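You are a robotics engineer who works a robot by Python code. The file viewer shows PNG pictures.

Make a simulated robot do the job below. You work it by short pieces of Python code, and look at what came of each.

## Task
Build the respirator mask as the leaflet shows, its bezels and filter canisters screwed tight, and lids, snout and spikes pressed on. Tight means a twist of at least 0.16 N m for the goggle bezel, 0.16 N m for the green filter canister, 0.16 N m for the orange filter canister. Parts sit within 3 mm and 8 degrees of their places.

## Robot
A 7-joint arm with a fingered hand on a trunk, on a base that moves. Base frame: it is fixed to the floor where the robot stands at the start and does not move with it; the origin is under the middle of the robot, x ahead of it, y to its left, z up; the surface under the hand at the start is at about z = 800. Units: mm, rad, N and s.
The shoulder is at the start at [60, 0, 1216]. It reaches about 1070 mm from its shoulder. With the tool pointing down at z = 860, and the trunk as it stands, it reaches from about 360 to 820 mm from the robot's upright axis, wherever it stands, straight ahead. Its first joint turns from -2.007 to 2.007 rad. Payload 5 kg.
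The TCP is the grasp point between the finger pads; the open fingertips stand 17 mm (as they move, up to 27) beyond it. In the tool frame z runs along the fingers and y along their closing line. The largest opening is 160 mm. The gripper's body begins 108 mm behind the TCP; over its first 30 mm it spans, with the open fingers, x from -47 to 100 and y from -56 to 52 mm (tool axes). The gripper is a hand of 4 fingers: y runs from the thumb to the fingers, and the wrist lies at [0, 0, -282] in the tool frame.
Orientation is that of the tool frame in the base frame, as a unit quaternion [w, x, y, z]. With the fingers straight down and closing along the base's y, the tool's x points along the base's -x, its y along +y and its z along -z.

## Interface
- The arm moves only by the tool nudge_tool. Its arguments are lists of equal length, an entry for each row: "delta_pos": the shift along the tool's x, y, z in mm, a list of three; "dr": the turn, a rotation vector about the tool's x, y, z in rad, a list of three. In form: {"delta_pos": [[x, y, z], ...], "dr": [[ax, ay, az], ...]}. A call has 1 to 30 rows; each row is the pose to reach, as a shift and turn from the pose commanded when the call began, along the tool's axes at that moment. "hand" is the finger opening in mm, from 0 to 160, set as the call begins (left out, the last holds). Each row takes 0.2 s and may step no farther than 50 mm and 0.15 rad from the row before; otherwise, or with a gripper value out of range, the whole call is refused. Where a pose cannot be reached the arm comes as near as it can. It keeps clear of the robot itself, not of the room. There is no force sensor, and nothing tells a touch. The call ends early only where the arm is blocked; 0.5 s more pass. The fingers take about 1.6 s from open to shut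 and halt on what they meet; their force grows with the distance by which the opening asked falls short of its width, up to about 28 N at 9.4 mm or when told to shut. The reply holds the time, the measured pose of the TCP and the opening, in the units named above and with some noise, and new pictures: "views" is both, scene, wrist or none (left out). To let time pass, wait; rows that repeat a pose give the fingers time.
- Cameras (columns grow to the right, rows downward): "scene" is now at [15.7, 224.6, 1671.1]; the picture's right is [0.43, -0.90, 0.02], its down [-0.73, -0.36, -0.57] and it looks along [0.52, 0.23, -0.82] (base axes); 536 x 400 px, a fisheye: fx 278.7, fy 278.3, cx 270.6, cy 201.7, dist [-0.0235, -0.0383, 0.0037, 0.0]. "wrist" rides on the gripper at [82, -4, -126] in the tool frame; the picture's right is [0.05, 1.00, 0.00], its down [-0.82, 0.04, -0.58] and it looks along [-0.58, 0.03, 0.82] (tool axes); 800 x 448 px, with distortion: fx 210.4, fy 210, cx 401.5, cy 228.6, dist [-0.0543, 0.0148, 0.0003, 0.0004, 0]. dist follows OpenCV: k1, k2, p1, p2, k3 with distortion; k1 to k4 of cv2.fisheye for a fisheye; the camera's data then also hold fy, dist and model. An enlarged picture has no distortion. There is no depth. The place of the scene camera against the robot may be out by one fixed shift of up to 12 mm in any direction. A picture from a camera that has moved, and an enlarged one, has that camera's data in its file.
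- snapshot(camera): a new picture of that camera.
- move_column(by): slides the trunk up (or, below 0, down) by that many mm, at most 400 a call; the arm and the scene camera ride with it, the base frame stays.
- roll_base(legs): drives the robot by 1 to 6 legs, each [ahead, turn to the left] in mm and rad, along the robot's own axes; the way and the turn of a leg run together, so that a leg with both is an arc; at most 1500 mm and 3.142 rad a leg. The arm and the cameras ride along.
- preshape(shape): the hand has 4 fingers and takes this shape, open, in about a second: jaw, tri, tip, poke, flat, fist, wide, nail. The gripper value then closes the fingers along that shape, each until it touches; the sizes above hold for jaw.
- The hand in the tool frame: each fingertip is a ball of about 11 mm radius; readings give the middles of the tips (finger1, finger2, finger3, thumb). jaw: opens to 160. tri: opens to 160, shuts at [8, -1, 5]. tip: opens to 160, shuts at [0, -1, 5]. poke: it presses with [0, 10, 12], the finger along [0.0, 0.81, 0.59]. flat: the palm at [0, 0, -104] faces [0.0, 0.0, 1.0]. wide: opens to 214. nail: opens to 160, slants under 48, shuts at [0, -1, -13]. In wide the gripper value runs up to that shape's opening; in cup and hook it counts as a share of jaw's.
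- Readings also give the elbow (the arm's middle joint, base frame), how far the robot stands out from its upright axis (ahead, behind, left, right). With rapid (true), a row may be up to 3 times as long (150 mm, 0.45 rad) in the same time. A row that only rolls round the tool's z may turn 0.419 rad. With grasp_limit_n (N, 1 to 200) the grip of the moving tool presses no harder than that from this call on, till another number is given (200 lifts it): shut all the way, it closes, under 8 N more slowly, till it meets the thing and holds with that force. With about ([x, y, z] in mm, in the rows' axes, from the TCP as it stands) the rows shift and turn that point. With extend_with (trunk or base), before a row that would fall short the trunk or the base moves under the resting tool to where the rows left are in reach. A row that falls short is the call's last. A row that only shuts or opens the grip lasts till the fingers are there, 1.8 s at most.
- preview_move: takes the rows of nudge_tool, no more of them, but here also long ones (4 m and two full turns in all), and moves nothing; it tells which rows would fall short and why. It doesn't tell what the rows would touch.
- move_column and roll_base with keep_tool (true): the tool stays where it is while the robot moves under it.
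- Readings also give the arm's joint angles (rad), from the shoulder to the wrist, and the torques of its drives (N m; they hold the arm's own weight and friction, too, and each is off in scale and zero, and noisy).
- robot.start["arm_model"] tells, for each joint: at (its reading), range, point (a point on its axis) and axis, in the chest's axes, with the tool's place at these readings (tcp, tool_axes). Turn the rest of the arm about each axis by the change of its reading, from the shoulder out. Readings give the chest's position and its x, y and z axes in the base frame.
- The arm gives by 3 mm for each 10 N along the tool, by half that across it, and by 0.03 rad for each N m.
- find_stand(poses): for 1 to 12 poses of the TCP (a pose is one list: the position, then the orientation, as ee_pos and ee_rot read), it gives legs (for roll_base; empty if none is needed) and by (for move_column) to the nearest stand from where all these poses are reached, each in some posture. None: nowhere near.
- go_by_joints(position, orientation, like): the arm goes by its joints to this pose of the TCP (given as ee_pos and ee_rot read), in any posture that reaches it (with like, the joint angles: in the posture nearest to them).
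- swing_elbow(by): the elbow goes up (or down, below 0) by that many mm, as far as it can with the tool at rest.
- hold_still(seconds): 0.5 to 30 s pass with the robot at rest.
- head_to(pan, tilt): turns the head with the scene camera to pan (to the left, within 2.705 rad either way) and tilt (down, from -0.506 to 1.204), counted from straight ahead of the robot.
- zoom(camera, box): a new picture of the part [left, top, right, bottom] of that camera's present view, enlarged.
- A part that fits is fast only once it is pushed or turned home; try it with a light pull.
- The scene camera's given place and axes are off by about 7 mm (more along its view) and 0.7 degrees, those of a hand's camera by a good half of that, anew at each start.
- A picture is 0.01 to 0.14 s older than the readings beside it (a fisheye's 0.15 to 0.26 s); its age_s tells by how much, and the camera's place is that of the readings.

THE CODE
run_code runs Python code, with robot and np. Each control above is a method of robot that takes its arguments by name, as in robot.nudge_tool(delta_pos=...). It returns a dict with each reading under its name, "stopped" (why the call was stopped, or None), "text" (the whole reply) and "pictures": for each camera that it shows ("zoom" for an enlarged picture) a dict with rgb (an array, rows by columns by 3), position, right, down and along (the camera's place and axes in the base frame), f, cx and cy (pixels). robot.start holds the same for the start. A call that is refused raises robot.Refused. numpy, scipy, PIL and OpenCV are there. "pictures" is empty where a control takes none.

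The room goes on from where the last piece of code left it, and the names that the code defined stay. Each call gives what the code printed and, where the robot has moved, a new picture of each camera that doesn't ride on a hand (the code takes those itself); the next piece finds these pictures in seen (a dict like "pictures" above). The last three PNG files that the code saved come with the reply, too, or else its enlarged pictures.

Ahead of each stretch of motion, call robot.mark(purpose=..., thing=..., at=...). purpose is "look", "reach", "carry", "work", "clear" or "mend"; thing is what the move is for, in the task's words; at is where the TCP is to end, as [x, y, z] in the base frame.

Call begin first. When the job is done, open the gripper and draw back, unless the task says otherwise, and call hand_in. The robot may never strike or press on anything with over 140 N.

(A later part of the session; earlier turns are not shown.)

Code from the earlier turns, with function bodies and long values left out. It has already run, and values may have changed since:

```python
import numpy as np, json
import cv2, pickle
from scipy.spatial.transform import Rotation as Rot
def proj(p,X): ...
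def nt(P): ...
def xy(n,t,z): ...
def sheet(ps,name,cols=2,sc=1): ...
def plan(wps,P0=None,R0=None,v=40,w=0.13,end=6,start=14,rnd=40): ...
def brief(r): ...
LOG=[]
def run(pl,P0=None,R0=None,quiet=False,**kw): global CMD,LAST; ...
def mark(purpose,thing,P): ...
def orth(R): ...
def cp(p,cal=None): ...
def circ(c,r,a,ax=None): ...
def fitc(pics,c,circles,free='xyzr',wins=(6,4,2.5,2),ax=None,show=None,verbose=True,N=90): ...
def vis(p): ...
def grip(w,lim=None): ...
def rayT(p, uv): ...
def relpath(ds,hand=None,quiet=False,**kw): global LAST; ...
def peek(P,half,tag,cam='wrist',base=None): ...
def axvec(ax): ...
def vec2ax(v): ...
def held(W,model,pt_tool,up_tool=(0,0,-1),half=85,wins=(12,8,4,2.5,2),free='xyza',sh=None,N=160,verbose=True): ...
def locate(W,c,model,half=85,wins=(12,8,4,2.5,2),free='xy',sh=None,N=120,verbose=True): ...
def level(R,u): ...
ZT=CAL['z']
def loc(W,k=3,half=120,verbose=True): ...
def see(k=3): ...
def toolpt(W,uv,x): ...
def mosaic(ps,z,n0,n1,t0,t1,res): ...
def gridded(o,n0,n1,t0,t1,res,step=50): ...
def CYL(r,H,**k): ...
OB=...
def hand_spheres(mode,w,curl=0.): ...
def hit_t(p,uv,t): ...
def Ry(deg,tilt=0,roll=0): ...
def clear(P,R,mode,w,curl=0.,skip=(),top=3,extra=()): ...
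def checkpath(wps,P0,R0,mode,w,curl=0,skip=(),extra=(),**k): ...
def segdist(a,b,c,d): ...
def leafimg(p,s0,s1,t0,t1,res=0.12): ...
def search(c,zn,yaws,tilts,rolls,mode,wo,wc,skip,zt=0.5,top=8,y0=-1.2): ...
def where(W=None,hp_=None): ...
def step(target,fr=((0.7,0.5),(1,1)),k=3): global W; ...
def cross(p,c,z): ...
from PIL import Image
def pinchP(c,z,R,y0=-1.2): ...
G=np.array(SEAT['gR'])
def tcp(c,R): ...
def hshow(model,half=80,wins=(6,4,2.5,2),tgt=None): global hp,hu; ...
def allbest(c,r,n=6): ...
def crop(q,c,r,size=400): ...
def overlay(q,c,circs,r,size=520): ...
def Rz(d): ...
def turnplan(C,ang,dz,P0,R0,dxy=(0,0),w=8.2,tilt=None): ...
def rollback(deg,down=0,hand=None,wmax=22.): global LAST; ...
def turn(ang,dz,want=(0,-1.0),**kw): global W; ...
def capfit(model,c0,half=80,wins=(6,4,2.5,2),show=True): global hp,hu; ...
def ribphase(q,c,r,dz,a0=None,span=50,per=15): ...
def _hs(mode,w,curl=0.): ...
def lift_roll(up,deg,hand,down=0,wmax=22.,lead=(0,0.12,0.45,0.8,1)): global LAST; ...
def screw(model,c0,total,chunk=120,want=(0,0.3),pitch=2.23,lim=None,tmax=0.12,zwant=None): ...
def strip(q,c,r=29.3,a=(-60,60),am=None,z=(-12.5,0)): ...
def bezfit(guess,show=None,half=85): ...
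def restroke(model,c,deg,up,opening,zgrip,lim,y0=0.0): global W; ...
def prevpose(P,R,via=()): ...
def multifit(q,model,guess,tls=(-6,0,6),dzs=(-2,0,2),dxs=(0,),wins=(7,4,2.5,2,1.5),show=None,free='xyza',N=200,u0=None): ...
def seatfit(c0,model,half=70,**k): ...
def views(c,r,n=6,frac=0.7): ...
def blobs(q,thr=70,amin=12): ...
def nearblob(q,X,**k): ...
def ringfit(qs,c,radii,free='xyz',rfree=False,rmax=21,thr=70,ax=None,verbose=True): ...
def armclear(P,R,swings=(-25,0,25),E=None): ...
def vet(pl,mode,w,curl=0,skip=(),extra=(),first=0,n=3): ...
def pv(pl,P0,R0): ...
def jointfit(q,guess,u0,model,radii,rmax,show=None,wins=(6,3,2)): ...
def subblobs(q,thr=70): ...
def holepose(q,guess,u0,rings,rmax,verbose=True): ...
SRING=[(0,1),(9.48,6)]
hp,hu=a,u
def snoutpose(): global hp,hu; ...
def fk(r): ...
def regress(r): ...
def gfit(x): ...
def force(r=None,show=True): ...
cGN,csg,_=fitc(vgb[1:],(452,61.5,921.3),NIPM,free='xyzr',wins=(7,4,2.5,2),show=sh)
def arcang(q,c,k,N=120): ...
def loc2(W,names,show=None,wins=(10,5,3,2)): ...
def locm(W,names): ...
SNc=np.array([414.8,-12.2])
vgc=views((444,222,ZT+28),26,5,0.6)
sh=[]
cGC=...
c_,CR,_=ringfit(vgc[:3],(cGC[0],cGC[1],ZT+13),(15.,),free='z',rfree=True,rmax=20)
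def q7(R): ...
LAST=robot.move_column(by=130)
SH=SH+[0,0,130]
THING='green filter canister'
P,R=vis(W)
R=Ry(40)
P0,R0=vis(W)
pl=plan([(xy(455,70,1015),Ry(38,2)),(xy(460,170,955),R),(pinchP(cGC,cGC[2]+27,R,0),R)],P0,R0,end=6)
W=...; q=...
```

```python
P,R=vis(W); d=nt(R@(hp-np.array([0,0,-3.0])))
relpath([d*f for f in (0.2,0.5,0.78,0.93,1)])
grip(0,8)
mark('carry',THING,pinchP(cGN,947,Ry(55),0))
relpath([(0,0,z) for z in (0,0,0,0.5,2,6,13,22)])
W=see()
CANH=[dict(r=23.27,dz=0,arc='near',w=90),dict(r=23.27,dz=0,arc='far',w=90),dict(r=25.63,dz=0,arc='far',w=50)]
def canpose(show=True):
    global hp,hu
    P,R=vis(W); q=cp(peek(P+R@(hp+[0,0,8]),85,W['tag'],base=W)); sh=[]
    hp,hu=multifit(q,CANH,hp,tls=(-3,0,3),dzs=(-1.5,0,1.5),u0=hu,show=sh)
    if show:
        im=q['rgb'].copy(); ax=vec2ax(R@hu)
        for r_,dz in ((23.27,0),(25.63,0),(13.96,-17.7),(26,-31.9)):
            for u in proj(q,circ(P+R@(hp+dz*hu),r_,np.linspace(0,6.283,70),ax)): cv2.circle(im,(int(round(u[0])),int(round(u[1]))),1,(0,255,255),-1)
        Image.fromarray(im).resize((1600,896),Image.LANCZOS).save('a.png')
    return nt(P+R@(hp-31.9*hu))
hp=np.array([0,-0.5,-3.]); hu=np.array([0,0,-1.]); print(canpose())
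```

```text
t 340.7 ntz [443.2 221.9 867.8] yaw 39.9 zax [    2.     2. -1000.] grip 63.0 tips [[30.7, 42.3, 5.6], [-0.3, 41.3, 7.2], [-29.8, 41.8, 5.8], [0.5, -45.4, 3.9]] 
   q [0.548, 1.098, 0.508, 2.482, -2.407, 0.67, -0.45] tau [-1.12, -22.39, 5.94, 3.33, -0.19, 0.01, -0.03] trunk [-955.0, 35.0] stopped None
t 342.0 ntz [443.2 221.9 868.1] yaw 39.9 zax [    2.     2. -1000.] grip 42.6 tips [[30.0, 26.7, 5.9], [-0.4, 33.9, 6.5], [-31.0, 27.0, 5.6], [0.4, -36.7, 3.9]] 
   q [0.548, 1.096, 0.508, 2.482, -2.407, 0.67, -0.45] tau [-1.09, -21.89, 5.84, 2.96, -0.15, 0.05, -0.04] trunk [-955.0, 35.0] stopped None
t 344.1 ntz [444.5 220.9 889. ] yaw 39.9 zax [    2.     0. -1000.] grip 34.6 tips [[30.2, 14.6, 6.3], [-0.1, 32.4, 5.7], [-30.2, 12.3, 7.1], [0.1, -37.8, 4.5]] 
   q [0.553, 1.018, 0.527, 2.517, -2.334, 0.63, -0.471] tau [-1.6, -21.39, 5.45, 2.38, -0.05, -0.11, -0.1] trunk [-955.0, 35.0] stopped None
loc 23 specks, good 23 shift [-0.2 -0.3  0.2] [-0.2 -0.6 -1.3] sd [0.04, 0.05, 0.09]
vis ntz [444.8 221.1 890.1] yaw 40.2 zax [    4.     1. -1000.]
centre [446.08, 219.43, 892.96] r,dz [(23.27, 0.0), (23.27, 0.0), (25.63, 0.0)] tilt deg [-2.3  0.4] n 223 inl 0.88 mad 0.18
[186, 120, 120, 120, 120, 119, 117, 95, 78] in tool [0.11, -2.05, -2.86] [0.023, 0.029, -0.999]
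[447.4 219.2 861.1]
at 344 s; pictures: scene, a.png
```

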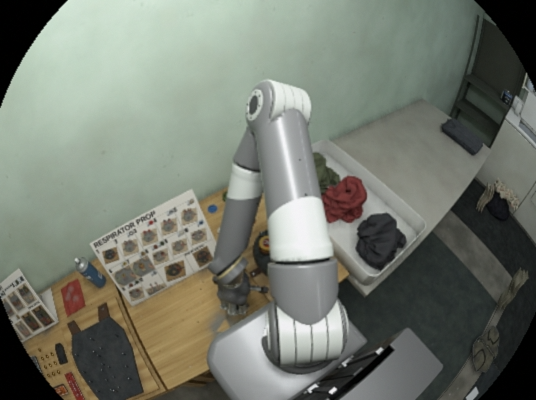

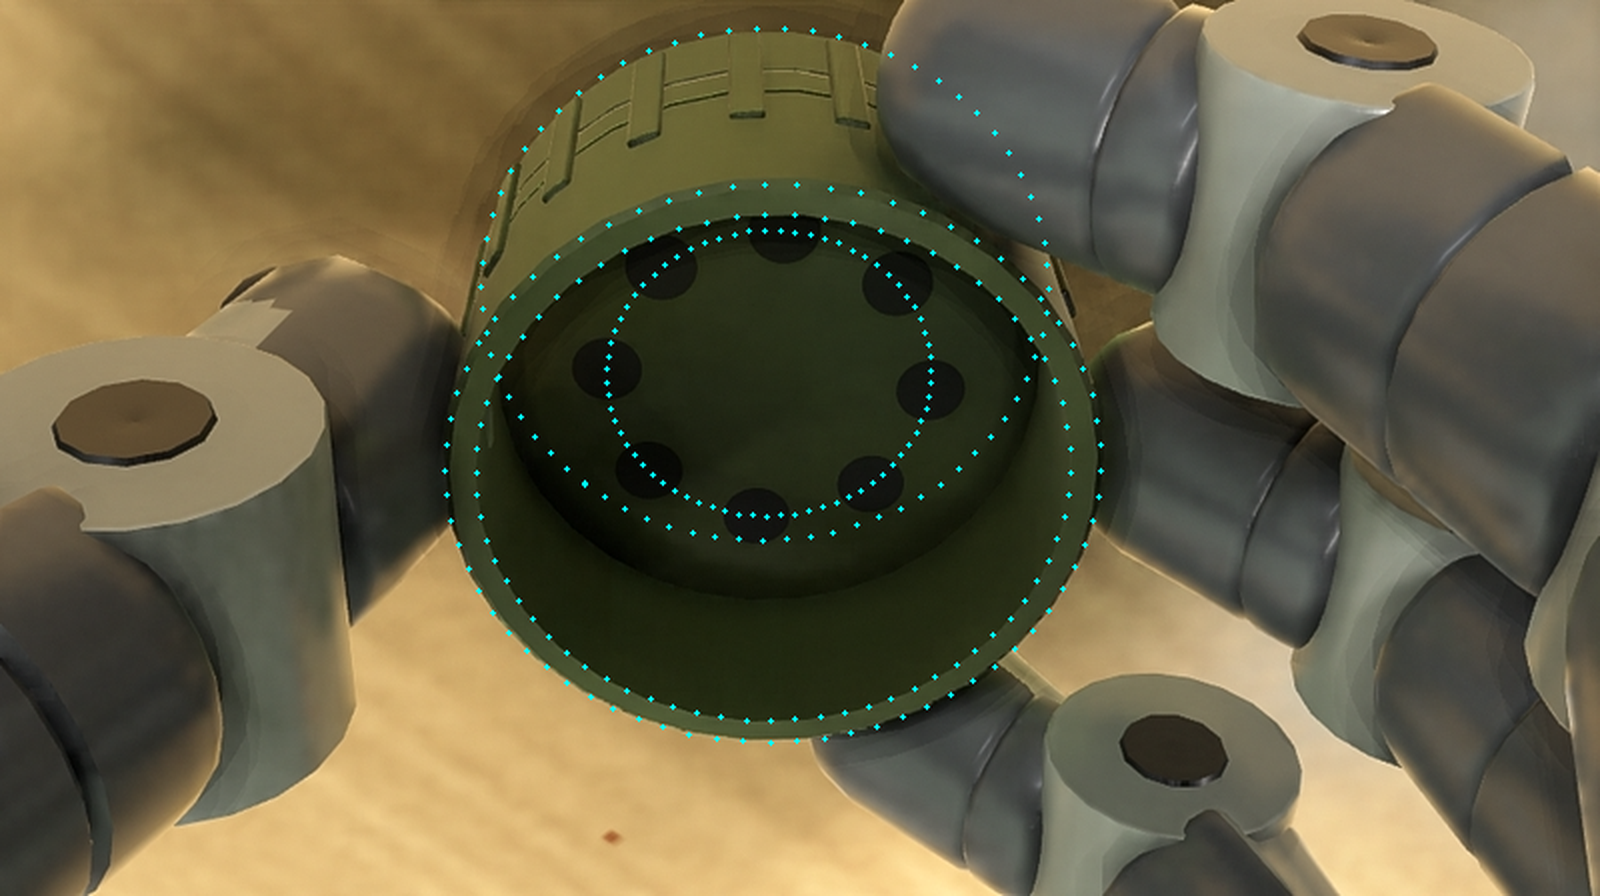

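```python
OB.pop('gcan',None); P0,R0=vis(W)
ex=[('can',hp-np.array(hu)*27+np.array([21*np.cos(a),21*np.sin(a),0]),5) for a in np.linspace(0,6.28,9)]
for y in (60,80,100,120):
    Rg=level(Ry(y),hu); Rm=level(Ry((y+40)/2),hu)
    wps=[(xy(450,214,935),R0),(xy(464,150,982),Rm),(tcp((cGN[0]+1,cGN[1]+10,980),Rg),Rg),(tcp((cGN[0],cGN[1],960),Rg),Rg)]
    pl=plan(wps,P0,R0,v=32,start=8,end=4); print(y); vet(pl,'jaw',48,1,extra=ex); pv(pl+[(pl[-1][0]-[0,0,14],Rg)],P0,R0)
for yaw in range(60,-301,-30):
    R=Ry(yaw); print(yaw,clear(pinchP(cGN,941,R,0),R,'jaw',48,1,skip=('gnip',),top=2))
```

```text
60
12 rows [(('can/gnip', 9.2), 11), (('can/gnip', 11.5), 10), (('can/gnip', 15.8), 9)] arm/leaflet 280.1
every row is in reach
80
12 rows [(('can/gnip', 9.2), 11), (('can/gnip', 11.8), 10), (('can/gnip', 16.5), 9)] arm/leaflet 280.2
every row is in reach
100
15 rows [(('can/gnip', 9.2), 14), (('can/gnip', 12.0), 13), (('can/gnip', 16.6), 12)] arm/leaflet 280.2
every row is in reach
120
17 rows [(('can/gnip', 9.2), 16), (('can/gnip', 12.3), 15), (('can/gnip', 17.4), 14)] arm/leaflet 280.4
every row is in reach
60 [('thumbnail/dome', 10.7), ('fingernail/gboss', 12.9)]
30 [('thumbnail/dome', 7.9), ('thumb/dome', 12.1)]
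0 [('thumbnail/dome', 10.5), ('fingernail/gboss', 12.9)]
-30 [('thumb/snt', 9.9), ('thumb/snt2', 10.7)]
-60 [('side/gL', 9.7), ('fingernail/gboss', 12.9)]
-90 [('sidenail/dome', 8.0), ('side/gL', 10.7)]
-120 [('sidenail/dome', 8.2), ('finger/gL', 10.1)]
-150 [('side/gL', 7.4), ('fingernail/dome', 8.5)]
-180 [('side/snt3', 6.8), ('side/snt2', 8.0)]
-210 [('finger/snt3', 7.1), ('sidenail/dome', 7.9)]
-240 [('side/snt3', 5.6), ('side/snt2', 7.1)]
-270 [('side/snt', 10.4), ('side/snt2', 12.1)]
-300 [('thumbnail/dome', 10.7), ('fingernail/gboss', 12.9)]
at 344 s; pictures: scene
```

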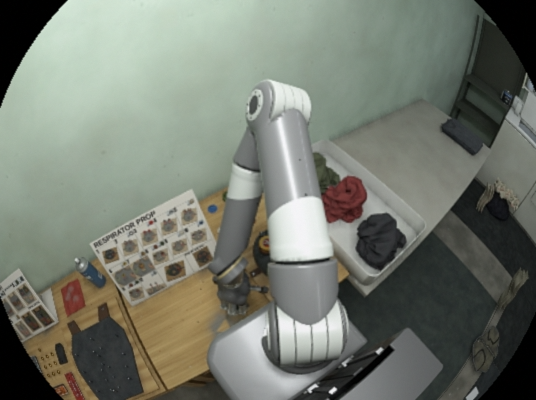

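```python
y=130; Rg=level(Ry(y),hu); Rm=level(Ry(88),hu)
wps=[(xy(450,214,935),level(Ry(55),hu)),(xy(464,150,982),Rm),(tcp((cGN[0]+1,cGN[1]+10,980),Rg),level(Ry(122),hu)),(tcp((cGN[0],cGN[1],961),Rg),Rg)]
pl=plan(wps,P0,R0,v=32,start=8,end=4)
if vet(pl,'jaw',48,1,extra=ex)>5 and pv(pl+[(pl[-1][0]-[0,0,14],Rg)],P0,R0):
    run(pl,P0,R0); W=see(); locm(W,['on','gL','gR'])
    b=canpose(); print(b-cGN); print(LAST['text'])
```

```text
17 rows [(('can/gnip', 10.0), 16), (('can/gnip', 12.2), 15), (('can/gnip', 14.9), 14)] arm/leaflet 278.2
every row is in reach
t 348.0 ntz [451.4  60.5 958.6] yaw 129.9 zax [ -10.  -34. -999.] grip 34.5 tips [[30.2, 14.6, 6.3], [-0.1, 32.4, 5.7], [-30.2, 12.3, 7.1], [0.0, -37.1, 4.0]] 
   q [0.719, 0.665, 0.269, 2.485, -1.62, 0.23, -2.869] tau [-1.15, -22.26, 3.11, -0.76, -0.23, 0.2, -0.04] trunk [-955.0, 35.0] stopped None
loc 27 specks, good 27 shift [0.7 0.8 0.4] [-0.6  1.4  1.4] sd [0.11, 0.08, 0.04]
vis ntz [452.6  59.2 957.5] yaw 130.0 zax [ -10.  -34. -999.]
loc2 [('on', 120), ('on', 45), ('gL', 36), ('gL', 47)] inl 0.94 shift [0.1 0.  0.2] [ 0.1 -0.1 -0.1]
vis ntz [452.7  59.2 957.7] yaw 130.0 zax [ -10.  -33. -999.]
centre [454.22, 60.29, 960.45] r,dz [(23.27, 0.0), (23.27, 0.0), (25.63, 0.0)] tilt deg [-0.4 -0.3] n 227 inl 0.86 mad 0.23
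[187, 187, 187, 187, 187, 187, 187, 187, 104] in tool [0.23, -1.78, -2.81] [0.018, 0.037, -0.999]
[ 1.4 -1.1  6.8]
t: 348.0
ee_pos: [418.0, 180.8, 958.6]
ee_rot: [0.017, 0.955, -0.295, 0.005]
grip_width: 34.5
shape: jaw
fingertips: [[30.2, 14.6, 6.3], [-0.1, 32.4, 5.7], [-30.2, 12.3, 7.1], [0.0, -37.1, 4.0]]
joint angles: [0.719, 0.665, 0.269, 2.485, -1.62, 0.23, -2.869]
joint torques: [-1.15, -22.26, 3.11, -0.76, -0.23, 0.2, -0.04]
elbow: [361.3, 139.9, 1626.4]
joints allow a turn about the tool's z of: [6.283, -0.175]
trunk travel left (down, up): [-955.0, 35.0]
robot x, y, heading: [56.2, 240.2, 0.25]
stands out: [419.0, 302.0, 345.0, 345.0]
chest position: [58.1, 238.0, 1344.8]
chest axes: [[0.9699, 0.2436, 0.0], [-0.2436, 0.9699, -0.0001], [0.0, 0.0001, 1.0]]
head pan, tilt: [-0.6, 0.902]
at 348 s; pictures: scene, a.png
```

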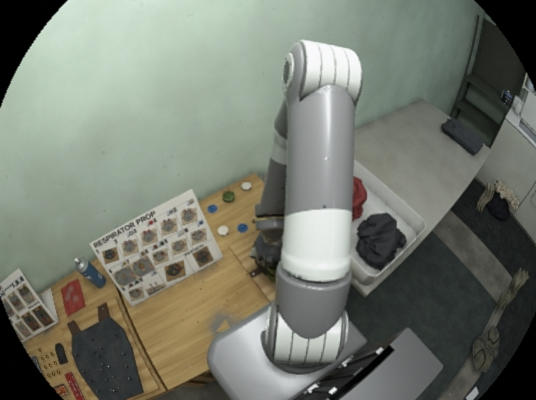

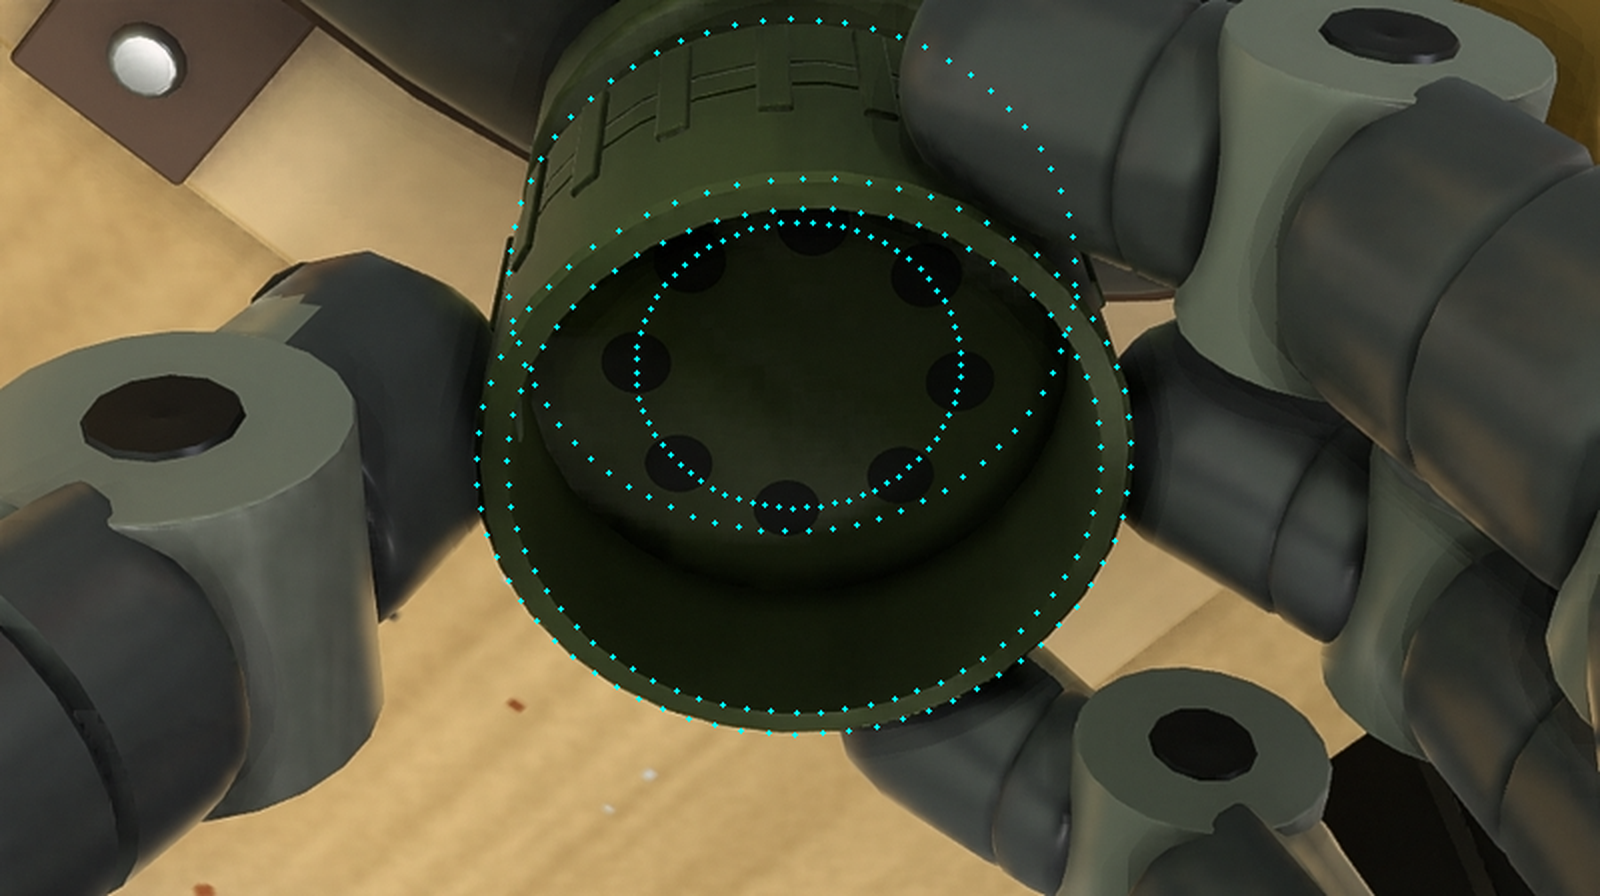

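```python
relpath([(-0.9,0.7,-2),(-1.2,0.95,-4.8)])
W=see(); locm(W,['on','gL','gR']); b=canpose(); print(b-cGN); force()
```

```text
t 348.6 ntz [449.4  61.6 952.2] yaw 129.9 zax [ -10.  -34. -999.] grip 34.5 tips [[30.2, 14.6, 6.3], [-0.1, 32.4, 5.7], [-30.2, 12.3, 7.1], [0.0, -37.1, 4.0]] 
   q [0.714, 0.681, 0.262, 2.485, -1.709, 0.23, -2.779] tau [-1.27, -22.27, 3.12, -0.65, -0.15, 0.19, -0.04] trunk [-955.0, 35.0] stopped None
loc 30 specks, good 30 shift [0.4 1.  0.5] [ 0.6 -0.2  0.2] sd [0.14, 0.07, 0.1]
vis ntz [450.7  60.6 952.4] yaw 129.9 zax [ -11.  -34. -999.]
loc2 [('on', 120), ('on', 39), ('gL', 38), ('gL', 47)] inl 0.93 shift [0.  0.  0.2] [ 0.1 -0.1 -0.2]
vis ntz [450.7  60.7 952.5] yaw 129.9 zax [ -10.  -34. -999.]
centre [452.24, 61.74, 955.28] r,dz [(23.27, 0.0), (23.27, 0.0), (25.63, 0.0)] tilt deg [-0.4 -0.3] n 221 inl 0.84 mad 0.24
[179, 179, 179, 179, 179, 179, 179, 179, 109] in tool [0.22, -1.78, -2.79] [0.019, 0.038, -0.999]
[-0.6  0.4  1.6]
   force on world [-0.4, -0.1, 2.3] twist 0.01
at 349 s; pictures: scene, a.png
```

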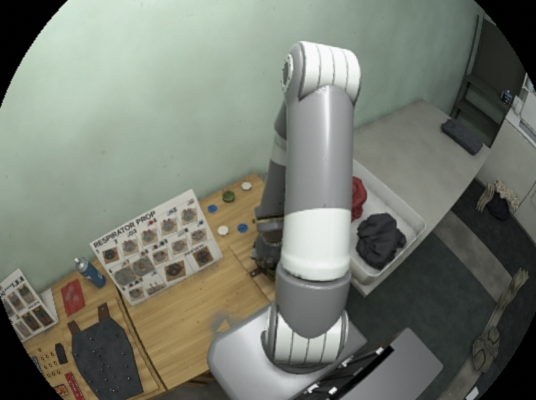

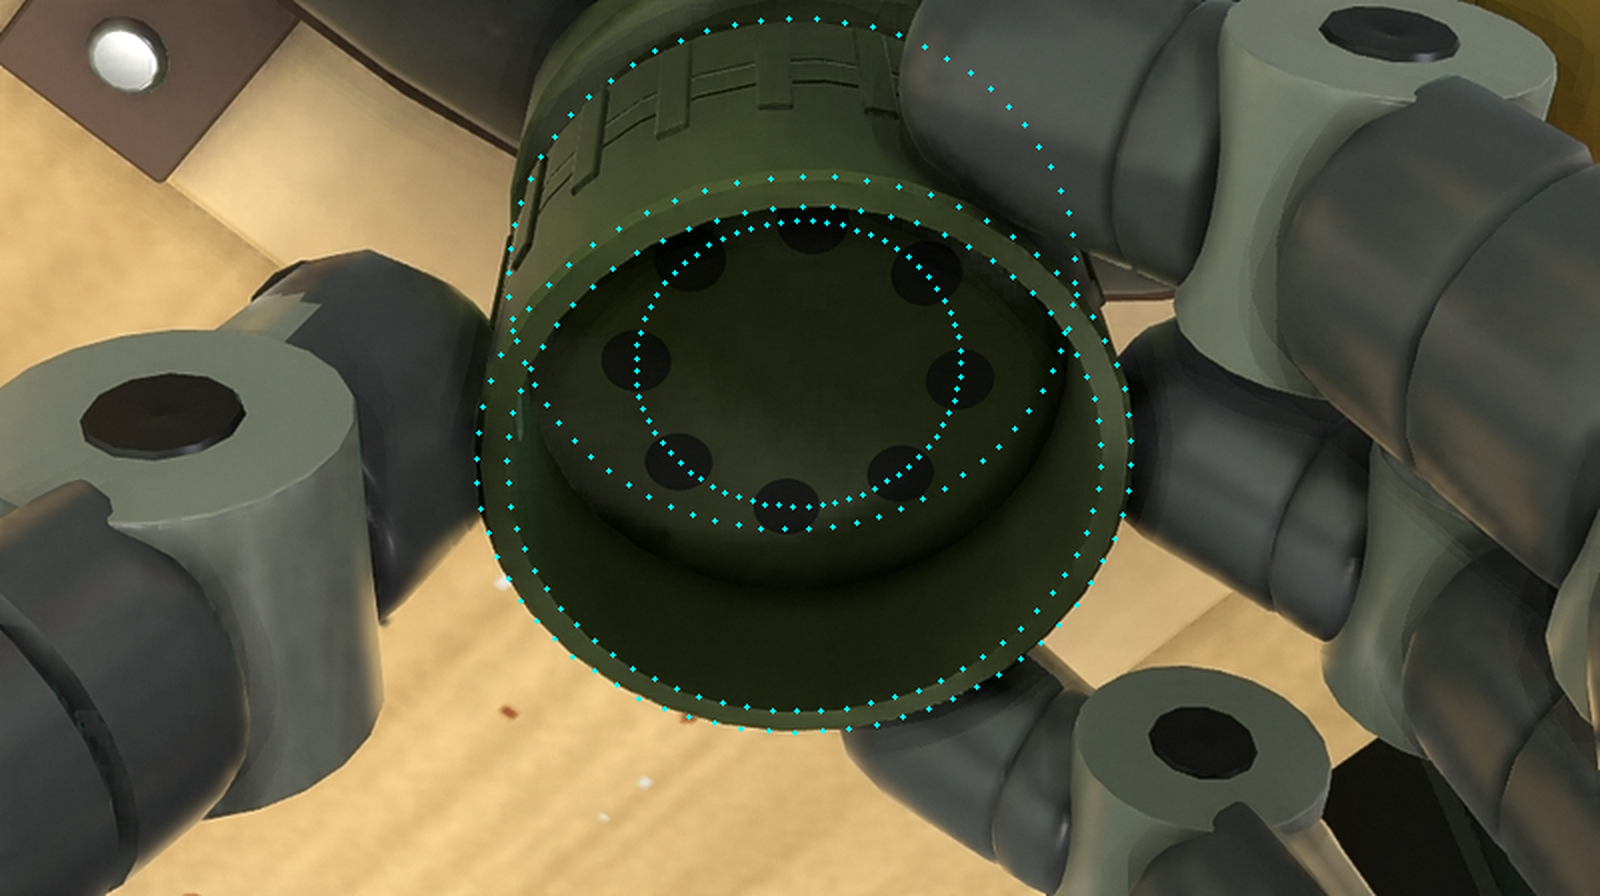

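```python
relpath([(0.35,-0.2,-z) for z in (1.5,3.5,5.5,6.8)])
W=see(); locm(W,['on','gL','gR']); b=canpose(); print(b-cGN); force()
```

```text
t 349.9 ntz [450.2  60.8 947.1] yaw 129.9 zax [ -10.  -34. -999.] grip 34.7 tips [[29.4, 13.6, 5.6], [0.0, 32.5, 6.1], [-30.2, 12.3, 7.1], [0.0, -37.1, 4.0]] 
   q [0.721, 0.7, 0.269, 2.482, -1.784, 0.243, -2.714] tau [-1.01, -19.83, 3.55, 1.06, -0.12, -0.31, -0.05] trunk [-955.0, 35.0] stopped None
loc 31 specks, good 31 shift [0.6 0.9 0. ] [ 0.8 -0.4  0.2] sd [0.13, 0.06, 0.09]
vis ntz [451.2  60.6 947.3] yaw 129.9 zax [  -9.  -35. -999.]
loc2 [('on', 120), ('on', 39), ('gL', 30), ('gL', 47)] inl 0.94 shift [0.1 0.  0.1] [ 0.1 -0.1 -0.2]
vis ntz [451.3  60.6 947.5] yaw 129.9 zax [  -9.  -35. -999.]
centre [453.02, 61.54, 950.85] r,dz [(23.27, 0.0), (23.27, 0.0), (25.63, 0.0)] tilt deg [-0.1  0.1] n 211 inl 0.86 mad 0.22
[177, 177, 177, 177, 177, 177, 177, 177, 177] in tool [0.49, -1.83, -3.42] [0.019, 0.03, -0.999]
[ 0.   0.  -2.8]
   force on world [-1.4, 2.2, -2.3] twist -0.02
at 350 s; pictures: scene, a.png
```

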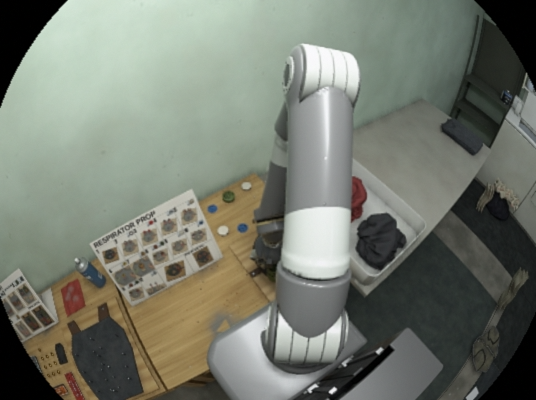

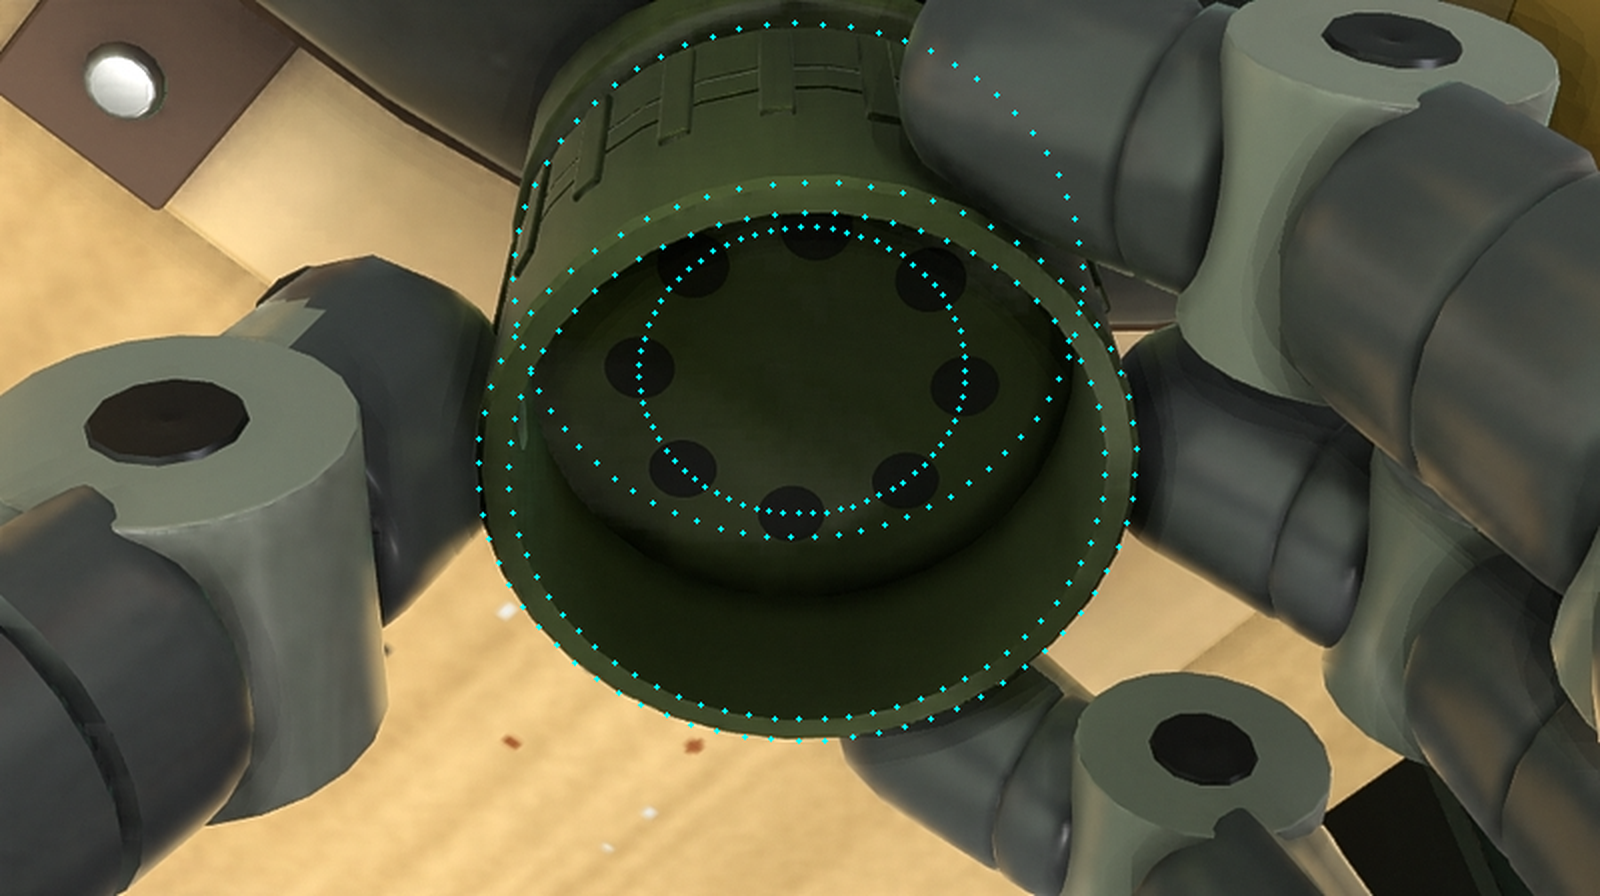

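```python
def room(r=None):
    r=r or LAST; k=[k for k in r if k.startswith('joints allow')]; return r[k[0]] if k else None
def screw2(model,c0,total,chunk=120,pitch=2.1,lim=None,tmax=0.13,feats=('on','gL','gR'),q7max=2.3,want=None):
    global hp
    done=0; c=np.array(c0,float); want=hp[:2].copy() if want is None else want
    while done<total-1:
        a=min(chunk,total-done)
        if total-done-a<30: a=total-done
        F,tw=force(show=False); dz=pitch*a/360+float(np.clip((F[2]+1.5)*0.12,-0.5,0.6))
        R=vis(W)[1]; e=-0.1*(R.T@xy(F[0],F[1],0))[:2]      # yield to a side load
        turn(-a,dz,want=np.array(hp[:2])-np.clip(e,-0.5,0.5),**({} if lim is None else dict(grasp_limit_n=lim)))
        if feats: loc2(W,feats,wins=(16,10,5,3,2))
        done+=a; z0=c[2]
        c,q=capfit(model,(c0[0],c0[1],c[2]-pitch*a/360),half=100)
        F,tw=force(); print('== done',done,'top %.2f'%c[2],'twist %.2f'%tw,'elbow',nt(np.array(LAST['elbow'])).round(),'room',room())
        if LAST['stopped'] or tw>tmax or np.hypot(*(c[:2]-np.array(c0[:2])))>1 or np.linalg.norm(F)>14 or LAST['joint angles'][6]>q7max: break
    return c,done
c,dn=screw2(CANH,(cGN[0],cGN[1],950.85),345,chunk=115,lim=6.5); turned=dn
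```

```text
t 353.8 ntz [452.7  64.2 946.2] yaw 14.6 zax [ -28.   18. -999.] grip 34.2 tips [[29.4, 13.6, 5.6], [0.0, 32.5, 6.1], [-30.3, 11.8, 7.2], [-0.2, -39.4, 4.6]] 
   q [0.894, 0.745, 0.419, 2.447, -1.543, 0.328, -1.052] tau [-1.57, -20.17, 3.69, 1.53, 0.14, -0.03, -0.04] trunk [-955.0, 35.0] stopped None
loc 21 specks, good 21 shift [ 0.  -0.1  0.5] [-0.   0.7  0.3] sd [0.11, 0.05, 0.15]
vis ntz [452.7  64.1 946.4] yaw 14.9 zax [ -31.   18. -999.]
loc2 [('on', 120), ('on', 56), ('gL', 58), ('gL', 30), ('gR', 28), ('gR', 33)] inl 0.90 shift [ 0.  -0.2 -0. ] [-0.3  0.6  0.5]
vis ntz [452.6  63.8 946.3] yaw 14.9 zax [ -31.   17. -999.]
centre [453.06, 61.41, 949.83] r,dz [(23.27, 0.0), (23.27, 0.0), (25.63, 0.0)]  n 191 inl 0.86 mad 0.15
  in tool [0.27, -2.37, -3.57]
   force on world [-2.3, 2.1, -1.7] twist 0.01
== done 115 top 949.83 twist 0.01 elbow [ 367.  -12. 1605.] room [6.283, -1.92]
t 357.3 ntz [453.3  60.6 945. ] yaw -100.3 zax [  28.   22. -999.] grip 34.7 tips [[29.4, 13.6, 5.6], [0.0, 32.5, 6.1], [-30.3, 11.8, 7.2], [-1.1, -37.0, 4.2]] 
   q [1.004, 0.766, 0.489, 2.475, -1.808, 0.347, 1.15] tau [-1.06, -21.09, 4.63, -0.6, -0.1, -0.22, -0.07] trunk [-955.0, 35.0] stopped None
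loc 25 specks, good 25 shift [-0.1 -1.5 -0.8] [-1.4 -0.7 -0.2] sd [0.07, 0.06, 0.07]
vis ntz [455.   60.8 945.6] yaw -100.2 zax [  27.   22. -999.]
loc2 [('on', 120), ('on', 57), ('gL', 1), ('gL', 5), ('gR', 2), ('gR', 7)] inl 0.96 shift [0. 0. 0.] [ 0.2 -0.2 -0. ]
vis ntz [455.1  60.9 945.6] yaw -100.2 zax [  28.   22. -999.]
centre [453.07, 61.47, 949.29] r,dz [(23.27, 0.0), (23.27, 0.0), (25.63, 0.0)]  n 194 inl 0.90 mad 0.18
  in tool [0.33, -1.98, -3.74]
   force on world [0.3, 0.0, -1.6] twist 0.01
== done 230 top 949.29 twist 0.01 elbow [ 348.  -29. 1602.] room [2.793, -5.411]
t 361.0 ntz [450.6  60.5 945.4] yaw 144.6 zax [   9.  -31. -999.] grip 34.1 tips [[29.4, 13.6, 5.6], [0.0, 32.5, 6.1], [-30.3, 11.8, 7.2], [-1.1, -37.0, 4.2]] 
   q [1.358, 1.023, 0.867, 2.487, -2.019, 0.866, 2.965] tau [-0.72, -19.95, 7.58, 0.61, -0.15, 0.39, -0.01] trunk [-955.0, 35.0] stopped None
loc 43 specks, good 43 shift [-0.4  0.1 -0.2] [0.2 1.  0.9] sd [0.09, 0.04, 0.08]
vis ntz [451.4  59.8 944.9] yaw 144.9 zax [  11.  -30. -999.]
loc2 [('on', 120), ('on', 55), ('gL', 30), ('gL', 28)] inl 0.91 shift [0.1 0.1 0.1] [ 0.  -0.1  0. ]
vis ntz [451.5  59.9 944.9] yaw 144.9 zax [  11.  -30. -999.]
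centre [452.95, 61.56, 948.72] r,dz [(23.27, 0.0), (23.27, 0.0), (25.63, 0.0)]  n 165 inl 0.81 mad 0.25
  in tool [0.31, -2.09, -3.81]
   force on world [-0.8, -1.2, -0.7] twist 0.04
== done 345 top 948.72 twist 0.04 elbow [ 272. -122. 1524.] room [0.873, -6.283]
at 361 s; pictures: scene, a.png
```

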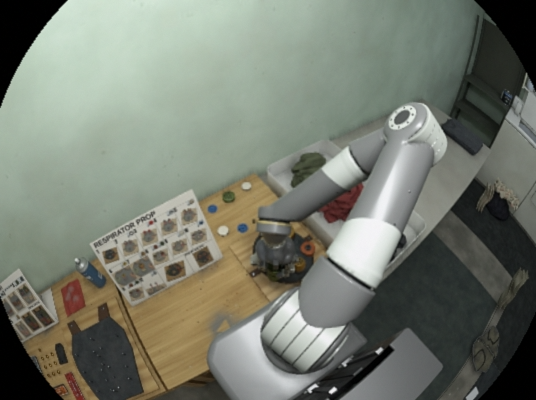

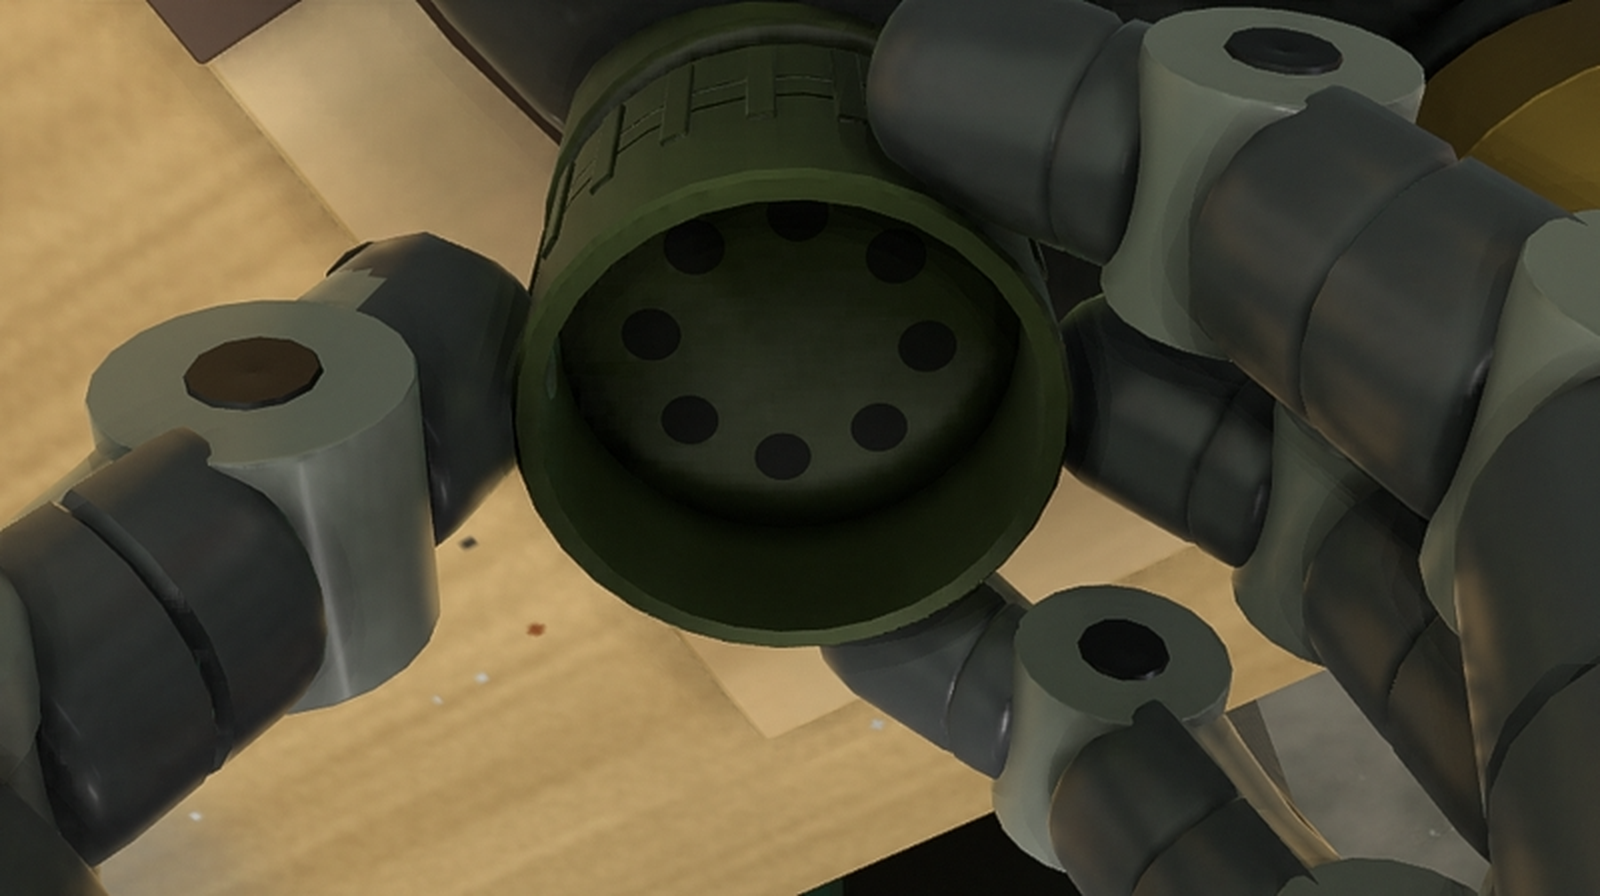

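```python
c,q=restroke(CANH,np.array([cGN[0],cGN[1],948.7]),315,22,60,-2.5,6.5,y0=-1.0)
print(room())
if np.hypot(hp[0],hp[1]+1)<2.5:
    c,dn=screw2(CANH,(cGN[0],cGN[1],948.7),256,chunk=128,feats=('on','gL')); turned+=dn
```

```text
22 rows
t 366.6 ntz [449.5  60.6 964.6] yaw 99.7 zax [  13.  -29. -999.] grip 59.6 tips [[29.6, 39.0, 6.9], [-0.9, 39.5, 7.2], [-29.9, 39.7, 5.9], [0.3, -43.2, 3.9]] 
   q [0.752, 0.635, 0.288, 2.51, -1.682, 0.218, -2.29] tau [-0.58, -21.04, 3.15, -0.65, -0.18, 0.09, -0.07] trunk [-955.0, 35.0] stopped None
loc 28 specks, good 28 shift [0.9 0.  0.4] [-0.2  0.3  1.9] sd [0.1, 0.07, 0.06]
vis ntz [450.4  60.3 965.8] yaw 99.9 zax [  13.  -30. -999.]
t 367.7 ntz [452.   63.3 946. ] yaw 99.7 zax [   -6.    -5. -1000.] grip 59.6 tips [[29.6, 39.0, 6.9], [-0.9, 39.5, 7.2], [-29.9, 39.7, 5.9], [0.3, -43.2, 3.9]] 
   q [0.74, 0.702, 0.267, 2.471, -1.689, 0.208, -2.286] tau [-1.01, -22.28, 3.02, -0.7, -0.19, 0.14, -0.03] trunk [-955.0, 35.0] stopped None
t 368.8 ntz [451.9  63.3 946.1] yaw 99.8 zax [   -6.    -5. -1000.] grip 44.5 tips [[30.1, 26.1, 6.8], [-0.5, 35.4, 7.4], [-30.8, 27.6, 5.3], [0.2, -38.0, 3.5]] 
   q [0.74, 0.7, 0.267, 2.471, -1.689, 0.208, -2.286] tau [-1.22, -21.56, 2.86, -0.73, -0.14, 0.06, -0.07] trunk [-955.0, 35.0] stopped None
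loc 22 specks, good 22 shift [ 0.3 -0.3  0.9] [-0.4  0.7  0.6] sd [0.09, 0.08, 0.07]
vis ntz [452.   61.8 947.2] yaw 99.8 zax [   -4.    -6. -1000.]
centre [452.78, 61.63, 948.76] r,dz [(23.27, 0.0), (23.27, 0.0), (25.63, 0.0)]  n 181 inl 0.79 mad 0.23
  in tool [0.32, -0.73, -1.56]
[6.283, -1.92]
t 372.9 ntz [452.5  62.1 944.9] yaw -28.4 zax [   -3.    10. -1000.] grip 35.4 tips [[30.0, 15.1, 5.9], [0.4, 32.4, 5.7], [-29.7, 14.2, 6.1], [-0.1, -36.7, 4.3]] 
   q [1.038, 0.796, 0.55, 2.461, -1.749, 0.436, -0.201] tau [-0.77, -21.03, 5.06, -0.37, 0.02, -0.05, -0.11] trunk [-955.0, 35.0] stopped None
loc 27 specks, good 27 shift [-0.3 -0.8  0. ] [-0.6  0.3  0.7] sd [0.08, 0.04, 0.11]
vis ntz [454.   62.8 945.4] yaw -28.2 zax [   -4.     9. -1000.]
loc2 [('on', 13), ('on', 12), ('gL', 59), ('gL', 47)] inl 0.90 shift [-0.2  0.  -0. ] [ 0.1 -0.3 -0.3]
vis ntz [453.8  62.8 945.4] yaw -28.2 zax [   -4.    10. -1000.]
centre [452.9, 61.55, 948.08] r,dz [(23.27, 0.0), (23.27, 0.0), (25.63, 0.0)]  n 195 inl 0.92 mad 0.16
  in tool [0.26, -1.53, -2.7]
   force on world [-0.4, -0.2, -0.6] twist -0.01
== done 128 top 948.08 twist -0.01 elbow [ 342.  -40. 1596.] room [4.014, -4.189]
t 376.9 ntz [452.1  59.4 945.3] yaw -156.4 zax [   12.    -3. -1000.] grip 35.4 tips [[30.0, 15.1, 5.9], [0.4, 32.4, 5.7], [-29.7, 14.2, 6.8], [-0.1, -36.7, 4.3]] 
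   q [1.333, 0.983, 0.829, 2.475, -1.953, 0.773, 1.927] tau [-1.35, -21.48, 8.05, 0.06, -0.38, 0.11, 0.01] trunk [-955.0, 35.0] stopped None
loc 20 specks, good 20 shift [-0.7  0.1 -0.3] [ 0.9 -0.8  0.1] sd [0.28, 0.17, 0.16]
vis ntz [453.5  59.6 944.4] yaw -156.1 zax [   14.    -2. -1000.]
loc2 [('on', 2), ('gL', 59), ('gL', 45)] inl 0.95 shift [-0.1 -0.1 -0.1] [-0.1  0.1  0.1]
vis ntz [453.5  59.5 944.3] yaw -156.1 zax [   14.    -2. -1000.]
centre [452.93, 61.27, 947.12] r,dz [(23.27, 0.0), (23.27, 0.0), (25.63, 0.0)]  n 204 inl 0.90 mad 0.21
  in tool [0.26, -1.78, -2.79]
   force on world [0.3, -1.3, 1.9] twist 0.04
== done 256 top 947.12 twist 0.04 elbow [ 278. -110. 1539.] room [1.92, -6.283]
at 377 s; pictures: scene, a.png
```

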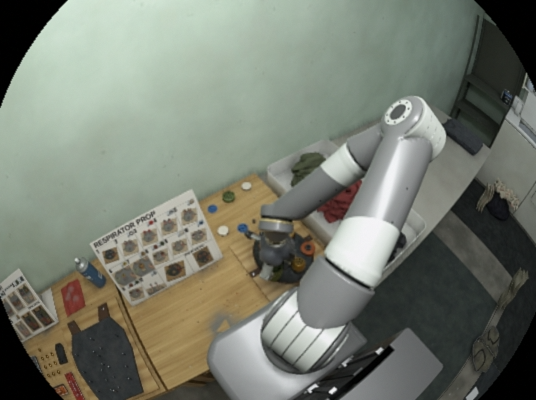

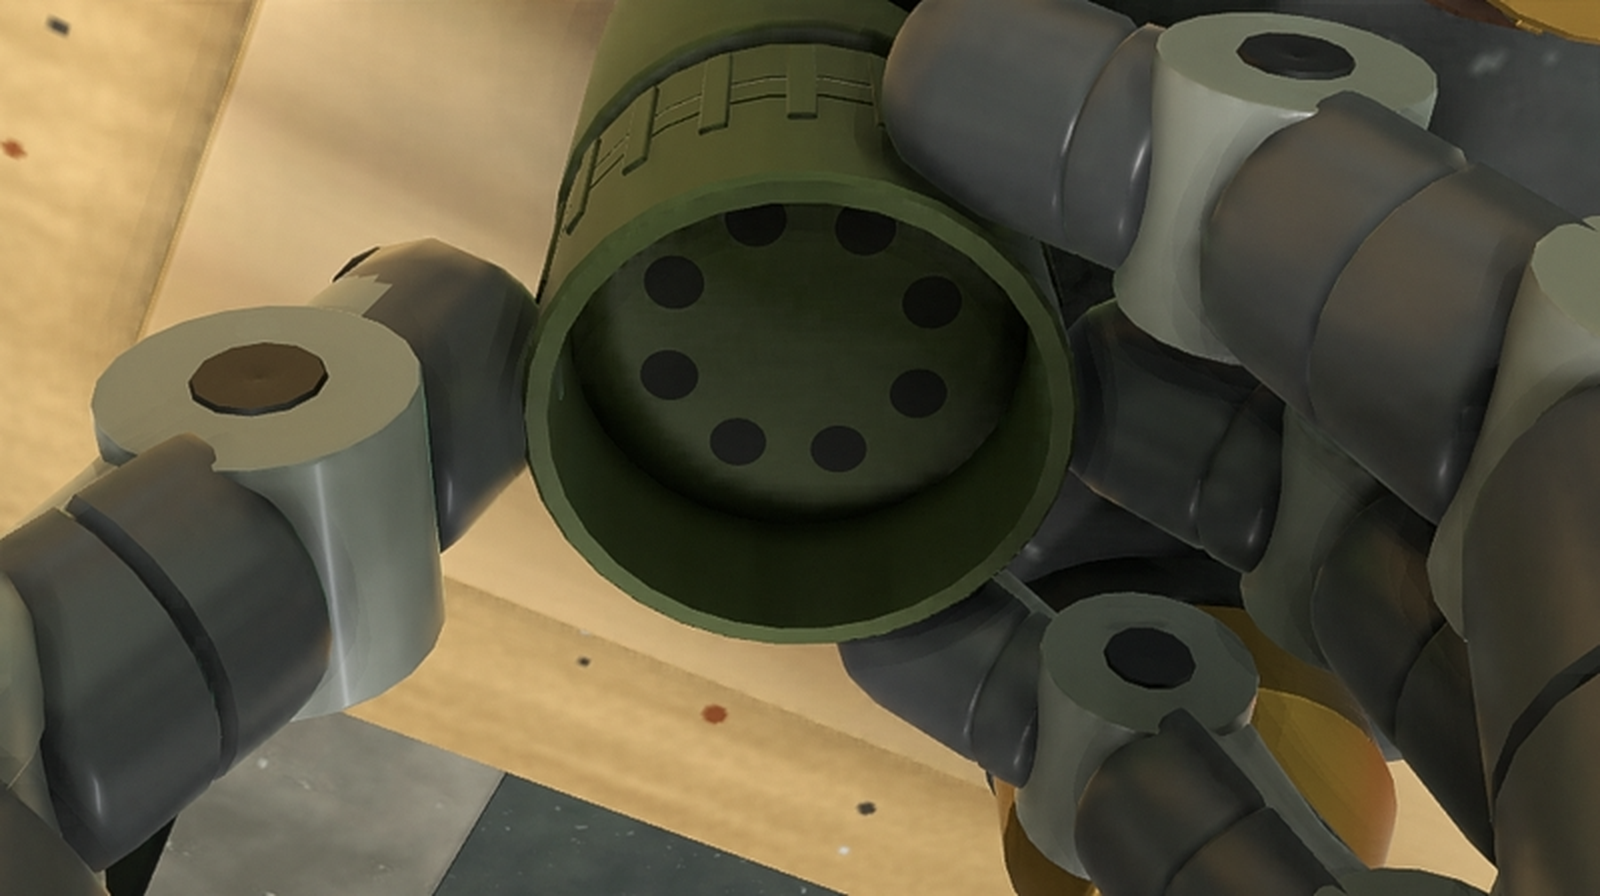

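```python
import inspect
print(turned, hp, hu)
print(where())
print(list(OB.keys()) if isinstance(OB,dict) else OB)
```

```text
601 [ 0.3 -1.8 -2.8] [ 0.  0. -1.]
[452.9  61.3 947.1]
['white1', 'white2', 'glid', 'olid', 'blue1', 'blue1h', 'blue2', 'blue2h', 'sp1', 'sp2', 'ocan', 'gL', 'gR', 'gLb', 'gRb', 'gboss', 'oboss', 'gnip', 'onip', 'sboss', 'pL', 'pR', 'pLp', 'pRp', 'gLx', 'gRx', 'snt', 'snt2', 'snt3']
at 377 s; pictures: none, as the robot has not moved
```

```python
c,q=restroke(CANH,np.array([cGN[0],cGN[1],947.1]),264,22,60,-2.5,6.5,y0=-1.0)
force(); print(c, LAST['joint angles'])
```

```text
20 rows
t 382.1 ntz [451.8  59.  966.4] yaw 107.9 zax [   11.     0. -1000.] grip 59.7 tips [[29.6, 40.3, 6.7], [-0.3, 39.9, 6.7], [-29.7, 40.3, 6.7], [0.4, -42.9, 4.1]] 
   q [0.979, 0.688, 0.489, 2.494, -1.628, 0.34, -2.62] tau [-1.6, -21.31, 4.24, -0.69, -0.17, -0.01, -0.06] trunk [-955.0, 35.0] stopped None
loc 17 specks, good 17 shift [-0.3 -0.1 -0.4] [-0.2 -0.3 -3.4] sd [0.14, 0.1, 0.07]
vis ntz [452.   58.9 966.4] yaw 108.0 zax [   13.     2. -1000.]
t 383.5 ntz [451.4  61.1 944.4] yaw 107.5 zax [   -3.    -3. -1000.] grip 59.6 tips [[30.1, 39.1, 5.6], [-0.3, 39.9, 6.7], [-29.7, 40.3, 6.7], [0.4, -42.9, 4.1]] 
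   q [0.949, 0.766, 0.466, 2.466, -1.766, 0.372, -2.496] tau [-1.0, -22.48, 3.78, -0.7, -0.24, 0.53, -0.1] trunk [-955.0, 35.0] stopped None
t 384.6 ntz [451.9  60.9 943.3] yaw 107.5 zax [   -1.    -1. -1000.] grip 43.5 tips [[29.8, 27.3, 5.8], [0.4, 34.8, 7.4], [-30.0, 27.8, 6.6], [-0.5, -38.3, 4.4]] 
   q [0.953, 0.768, 0.466, 2.466, -1.77, 0.37, -2.498] tau [-1.23, -21.67, 4.71, 0.02, -0.14, -0.11, -0.08] trunk [-955.0, 35.0] stopped None
loc 14 specks, good 14 shift [0.2 1.6 0.3] [-0.9  1.8  0.4] sd [0.14, 0.1, 0.08]
vis ntz [452.3  60.  943.8] yaw 107.8 zax [   -1.    -0. -1000.]
centre [452.87, 61.49, 947.43] r,dz [(23.27, 0.0), (23.27, 0.0), (25.63, 0.0)]  n 173 inl 0.78 mad 0.24
  in tool [-1.26, -0.97, -3.6]
   force on world [-0.3, 0.5, 0.7] twist -0.03
[452.9  61.5 947.4] [0.953, 0.768, 0.466, 2.466, -1.77, 0.37, -2.498]
at 385 s; pictures: scene, a.png
```

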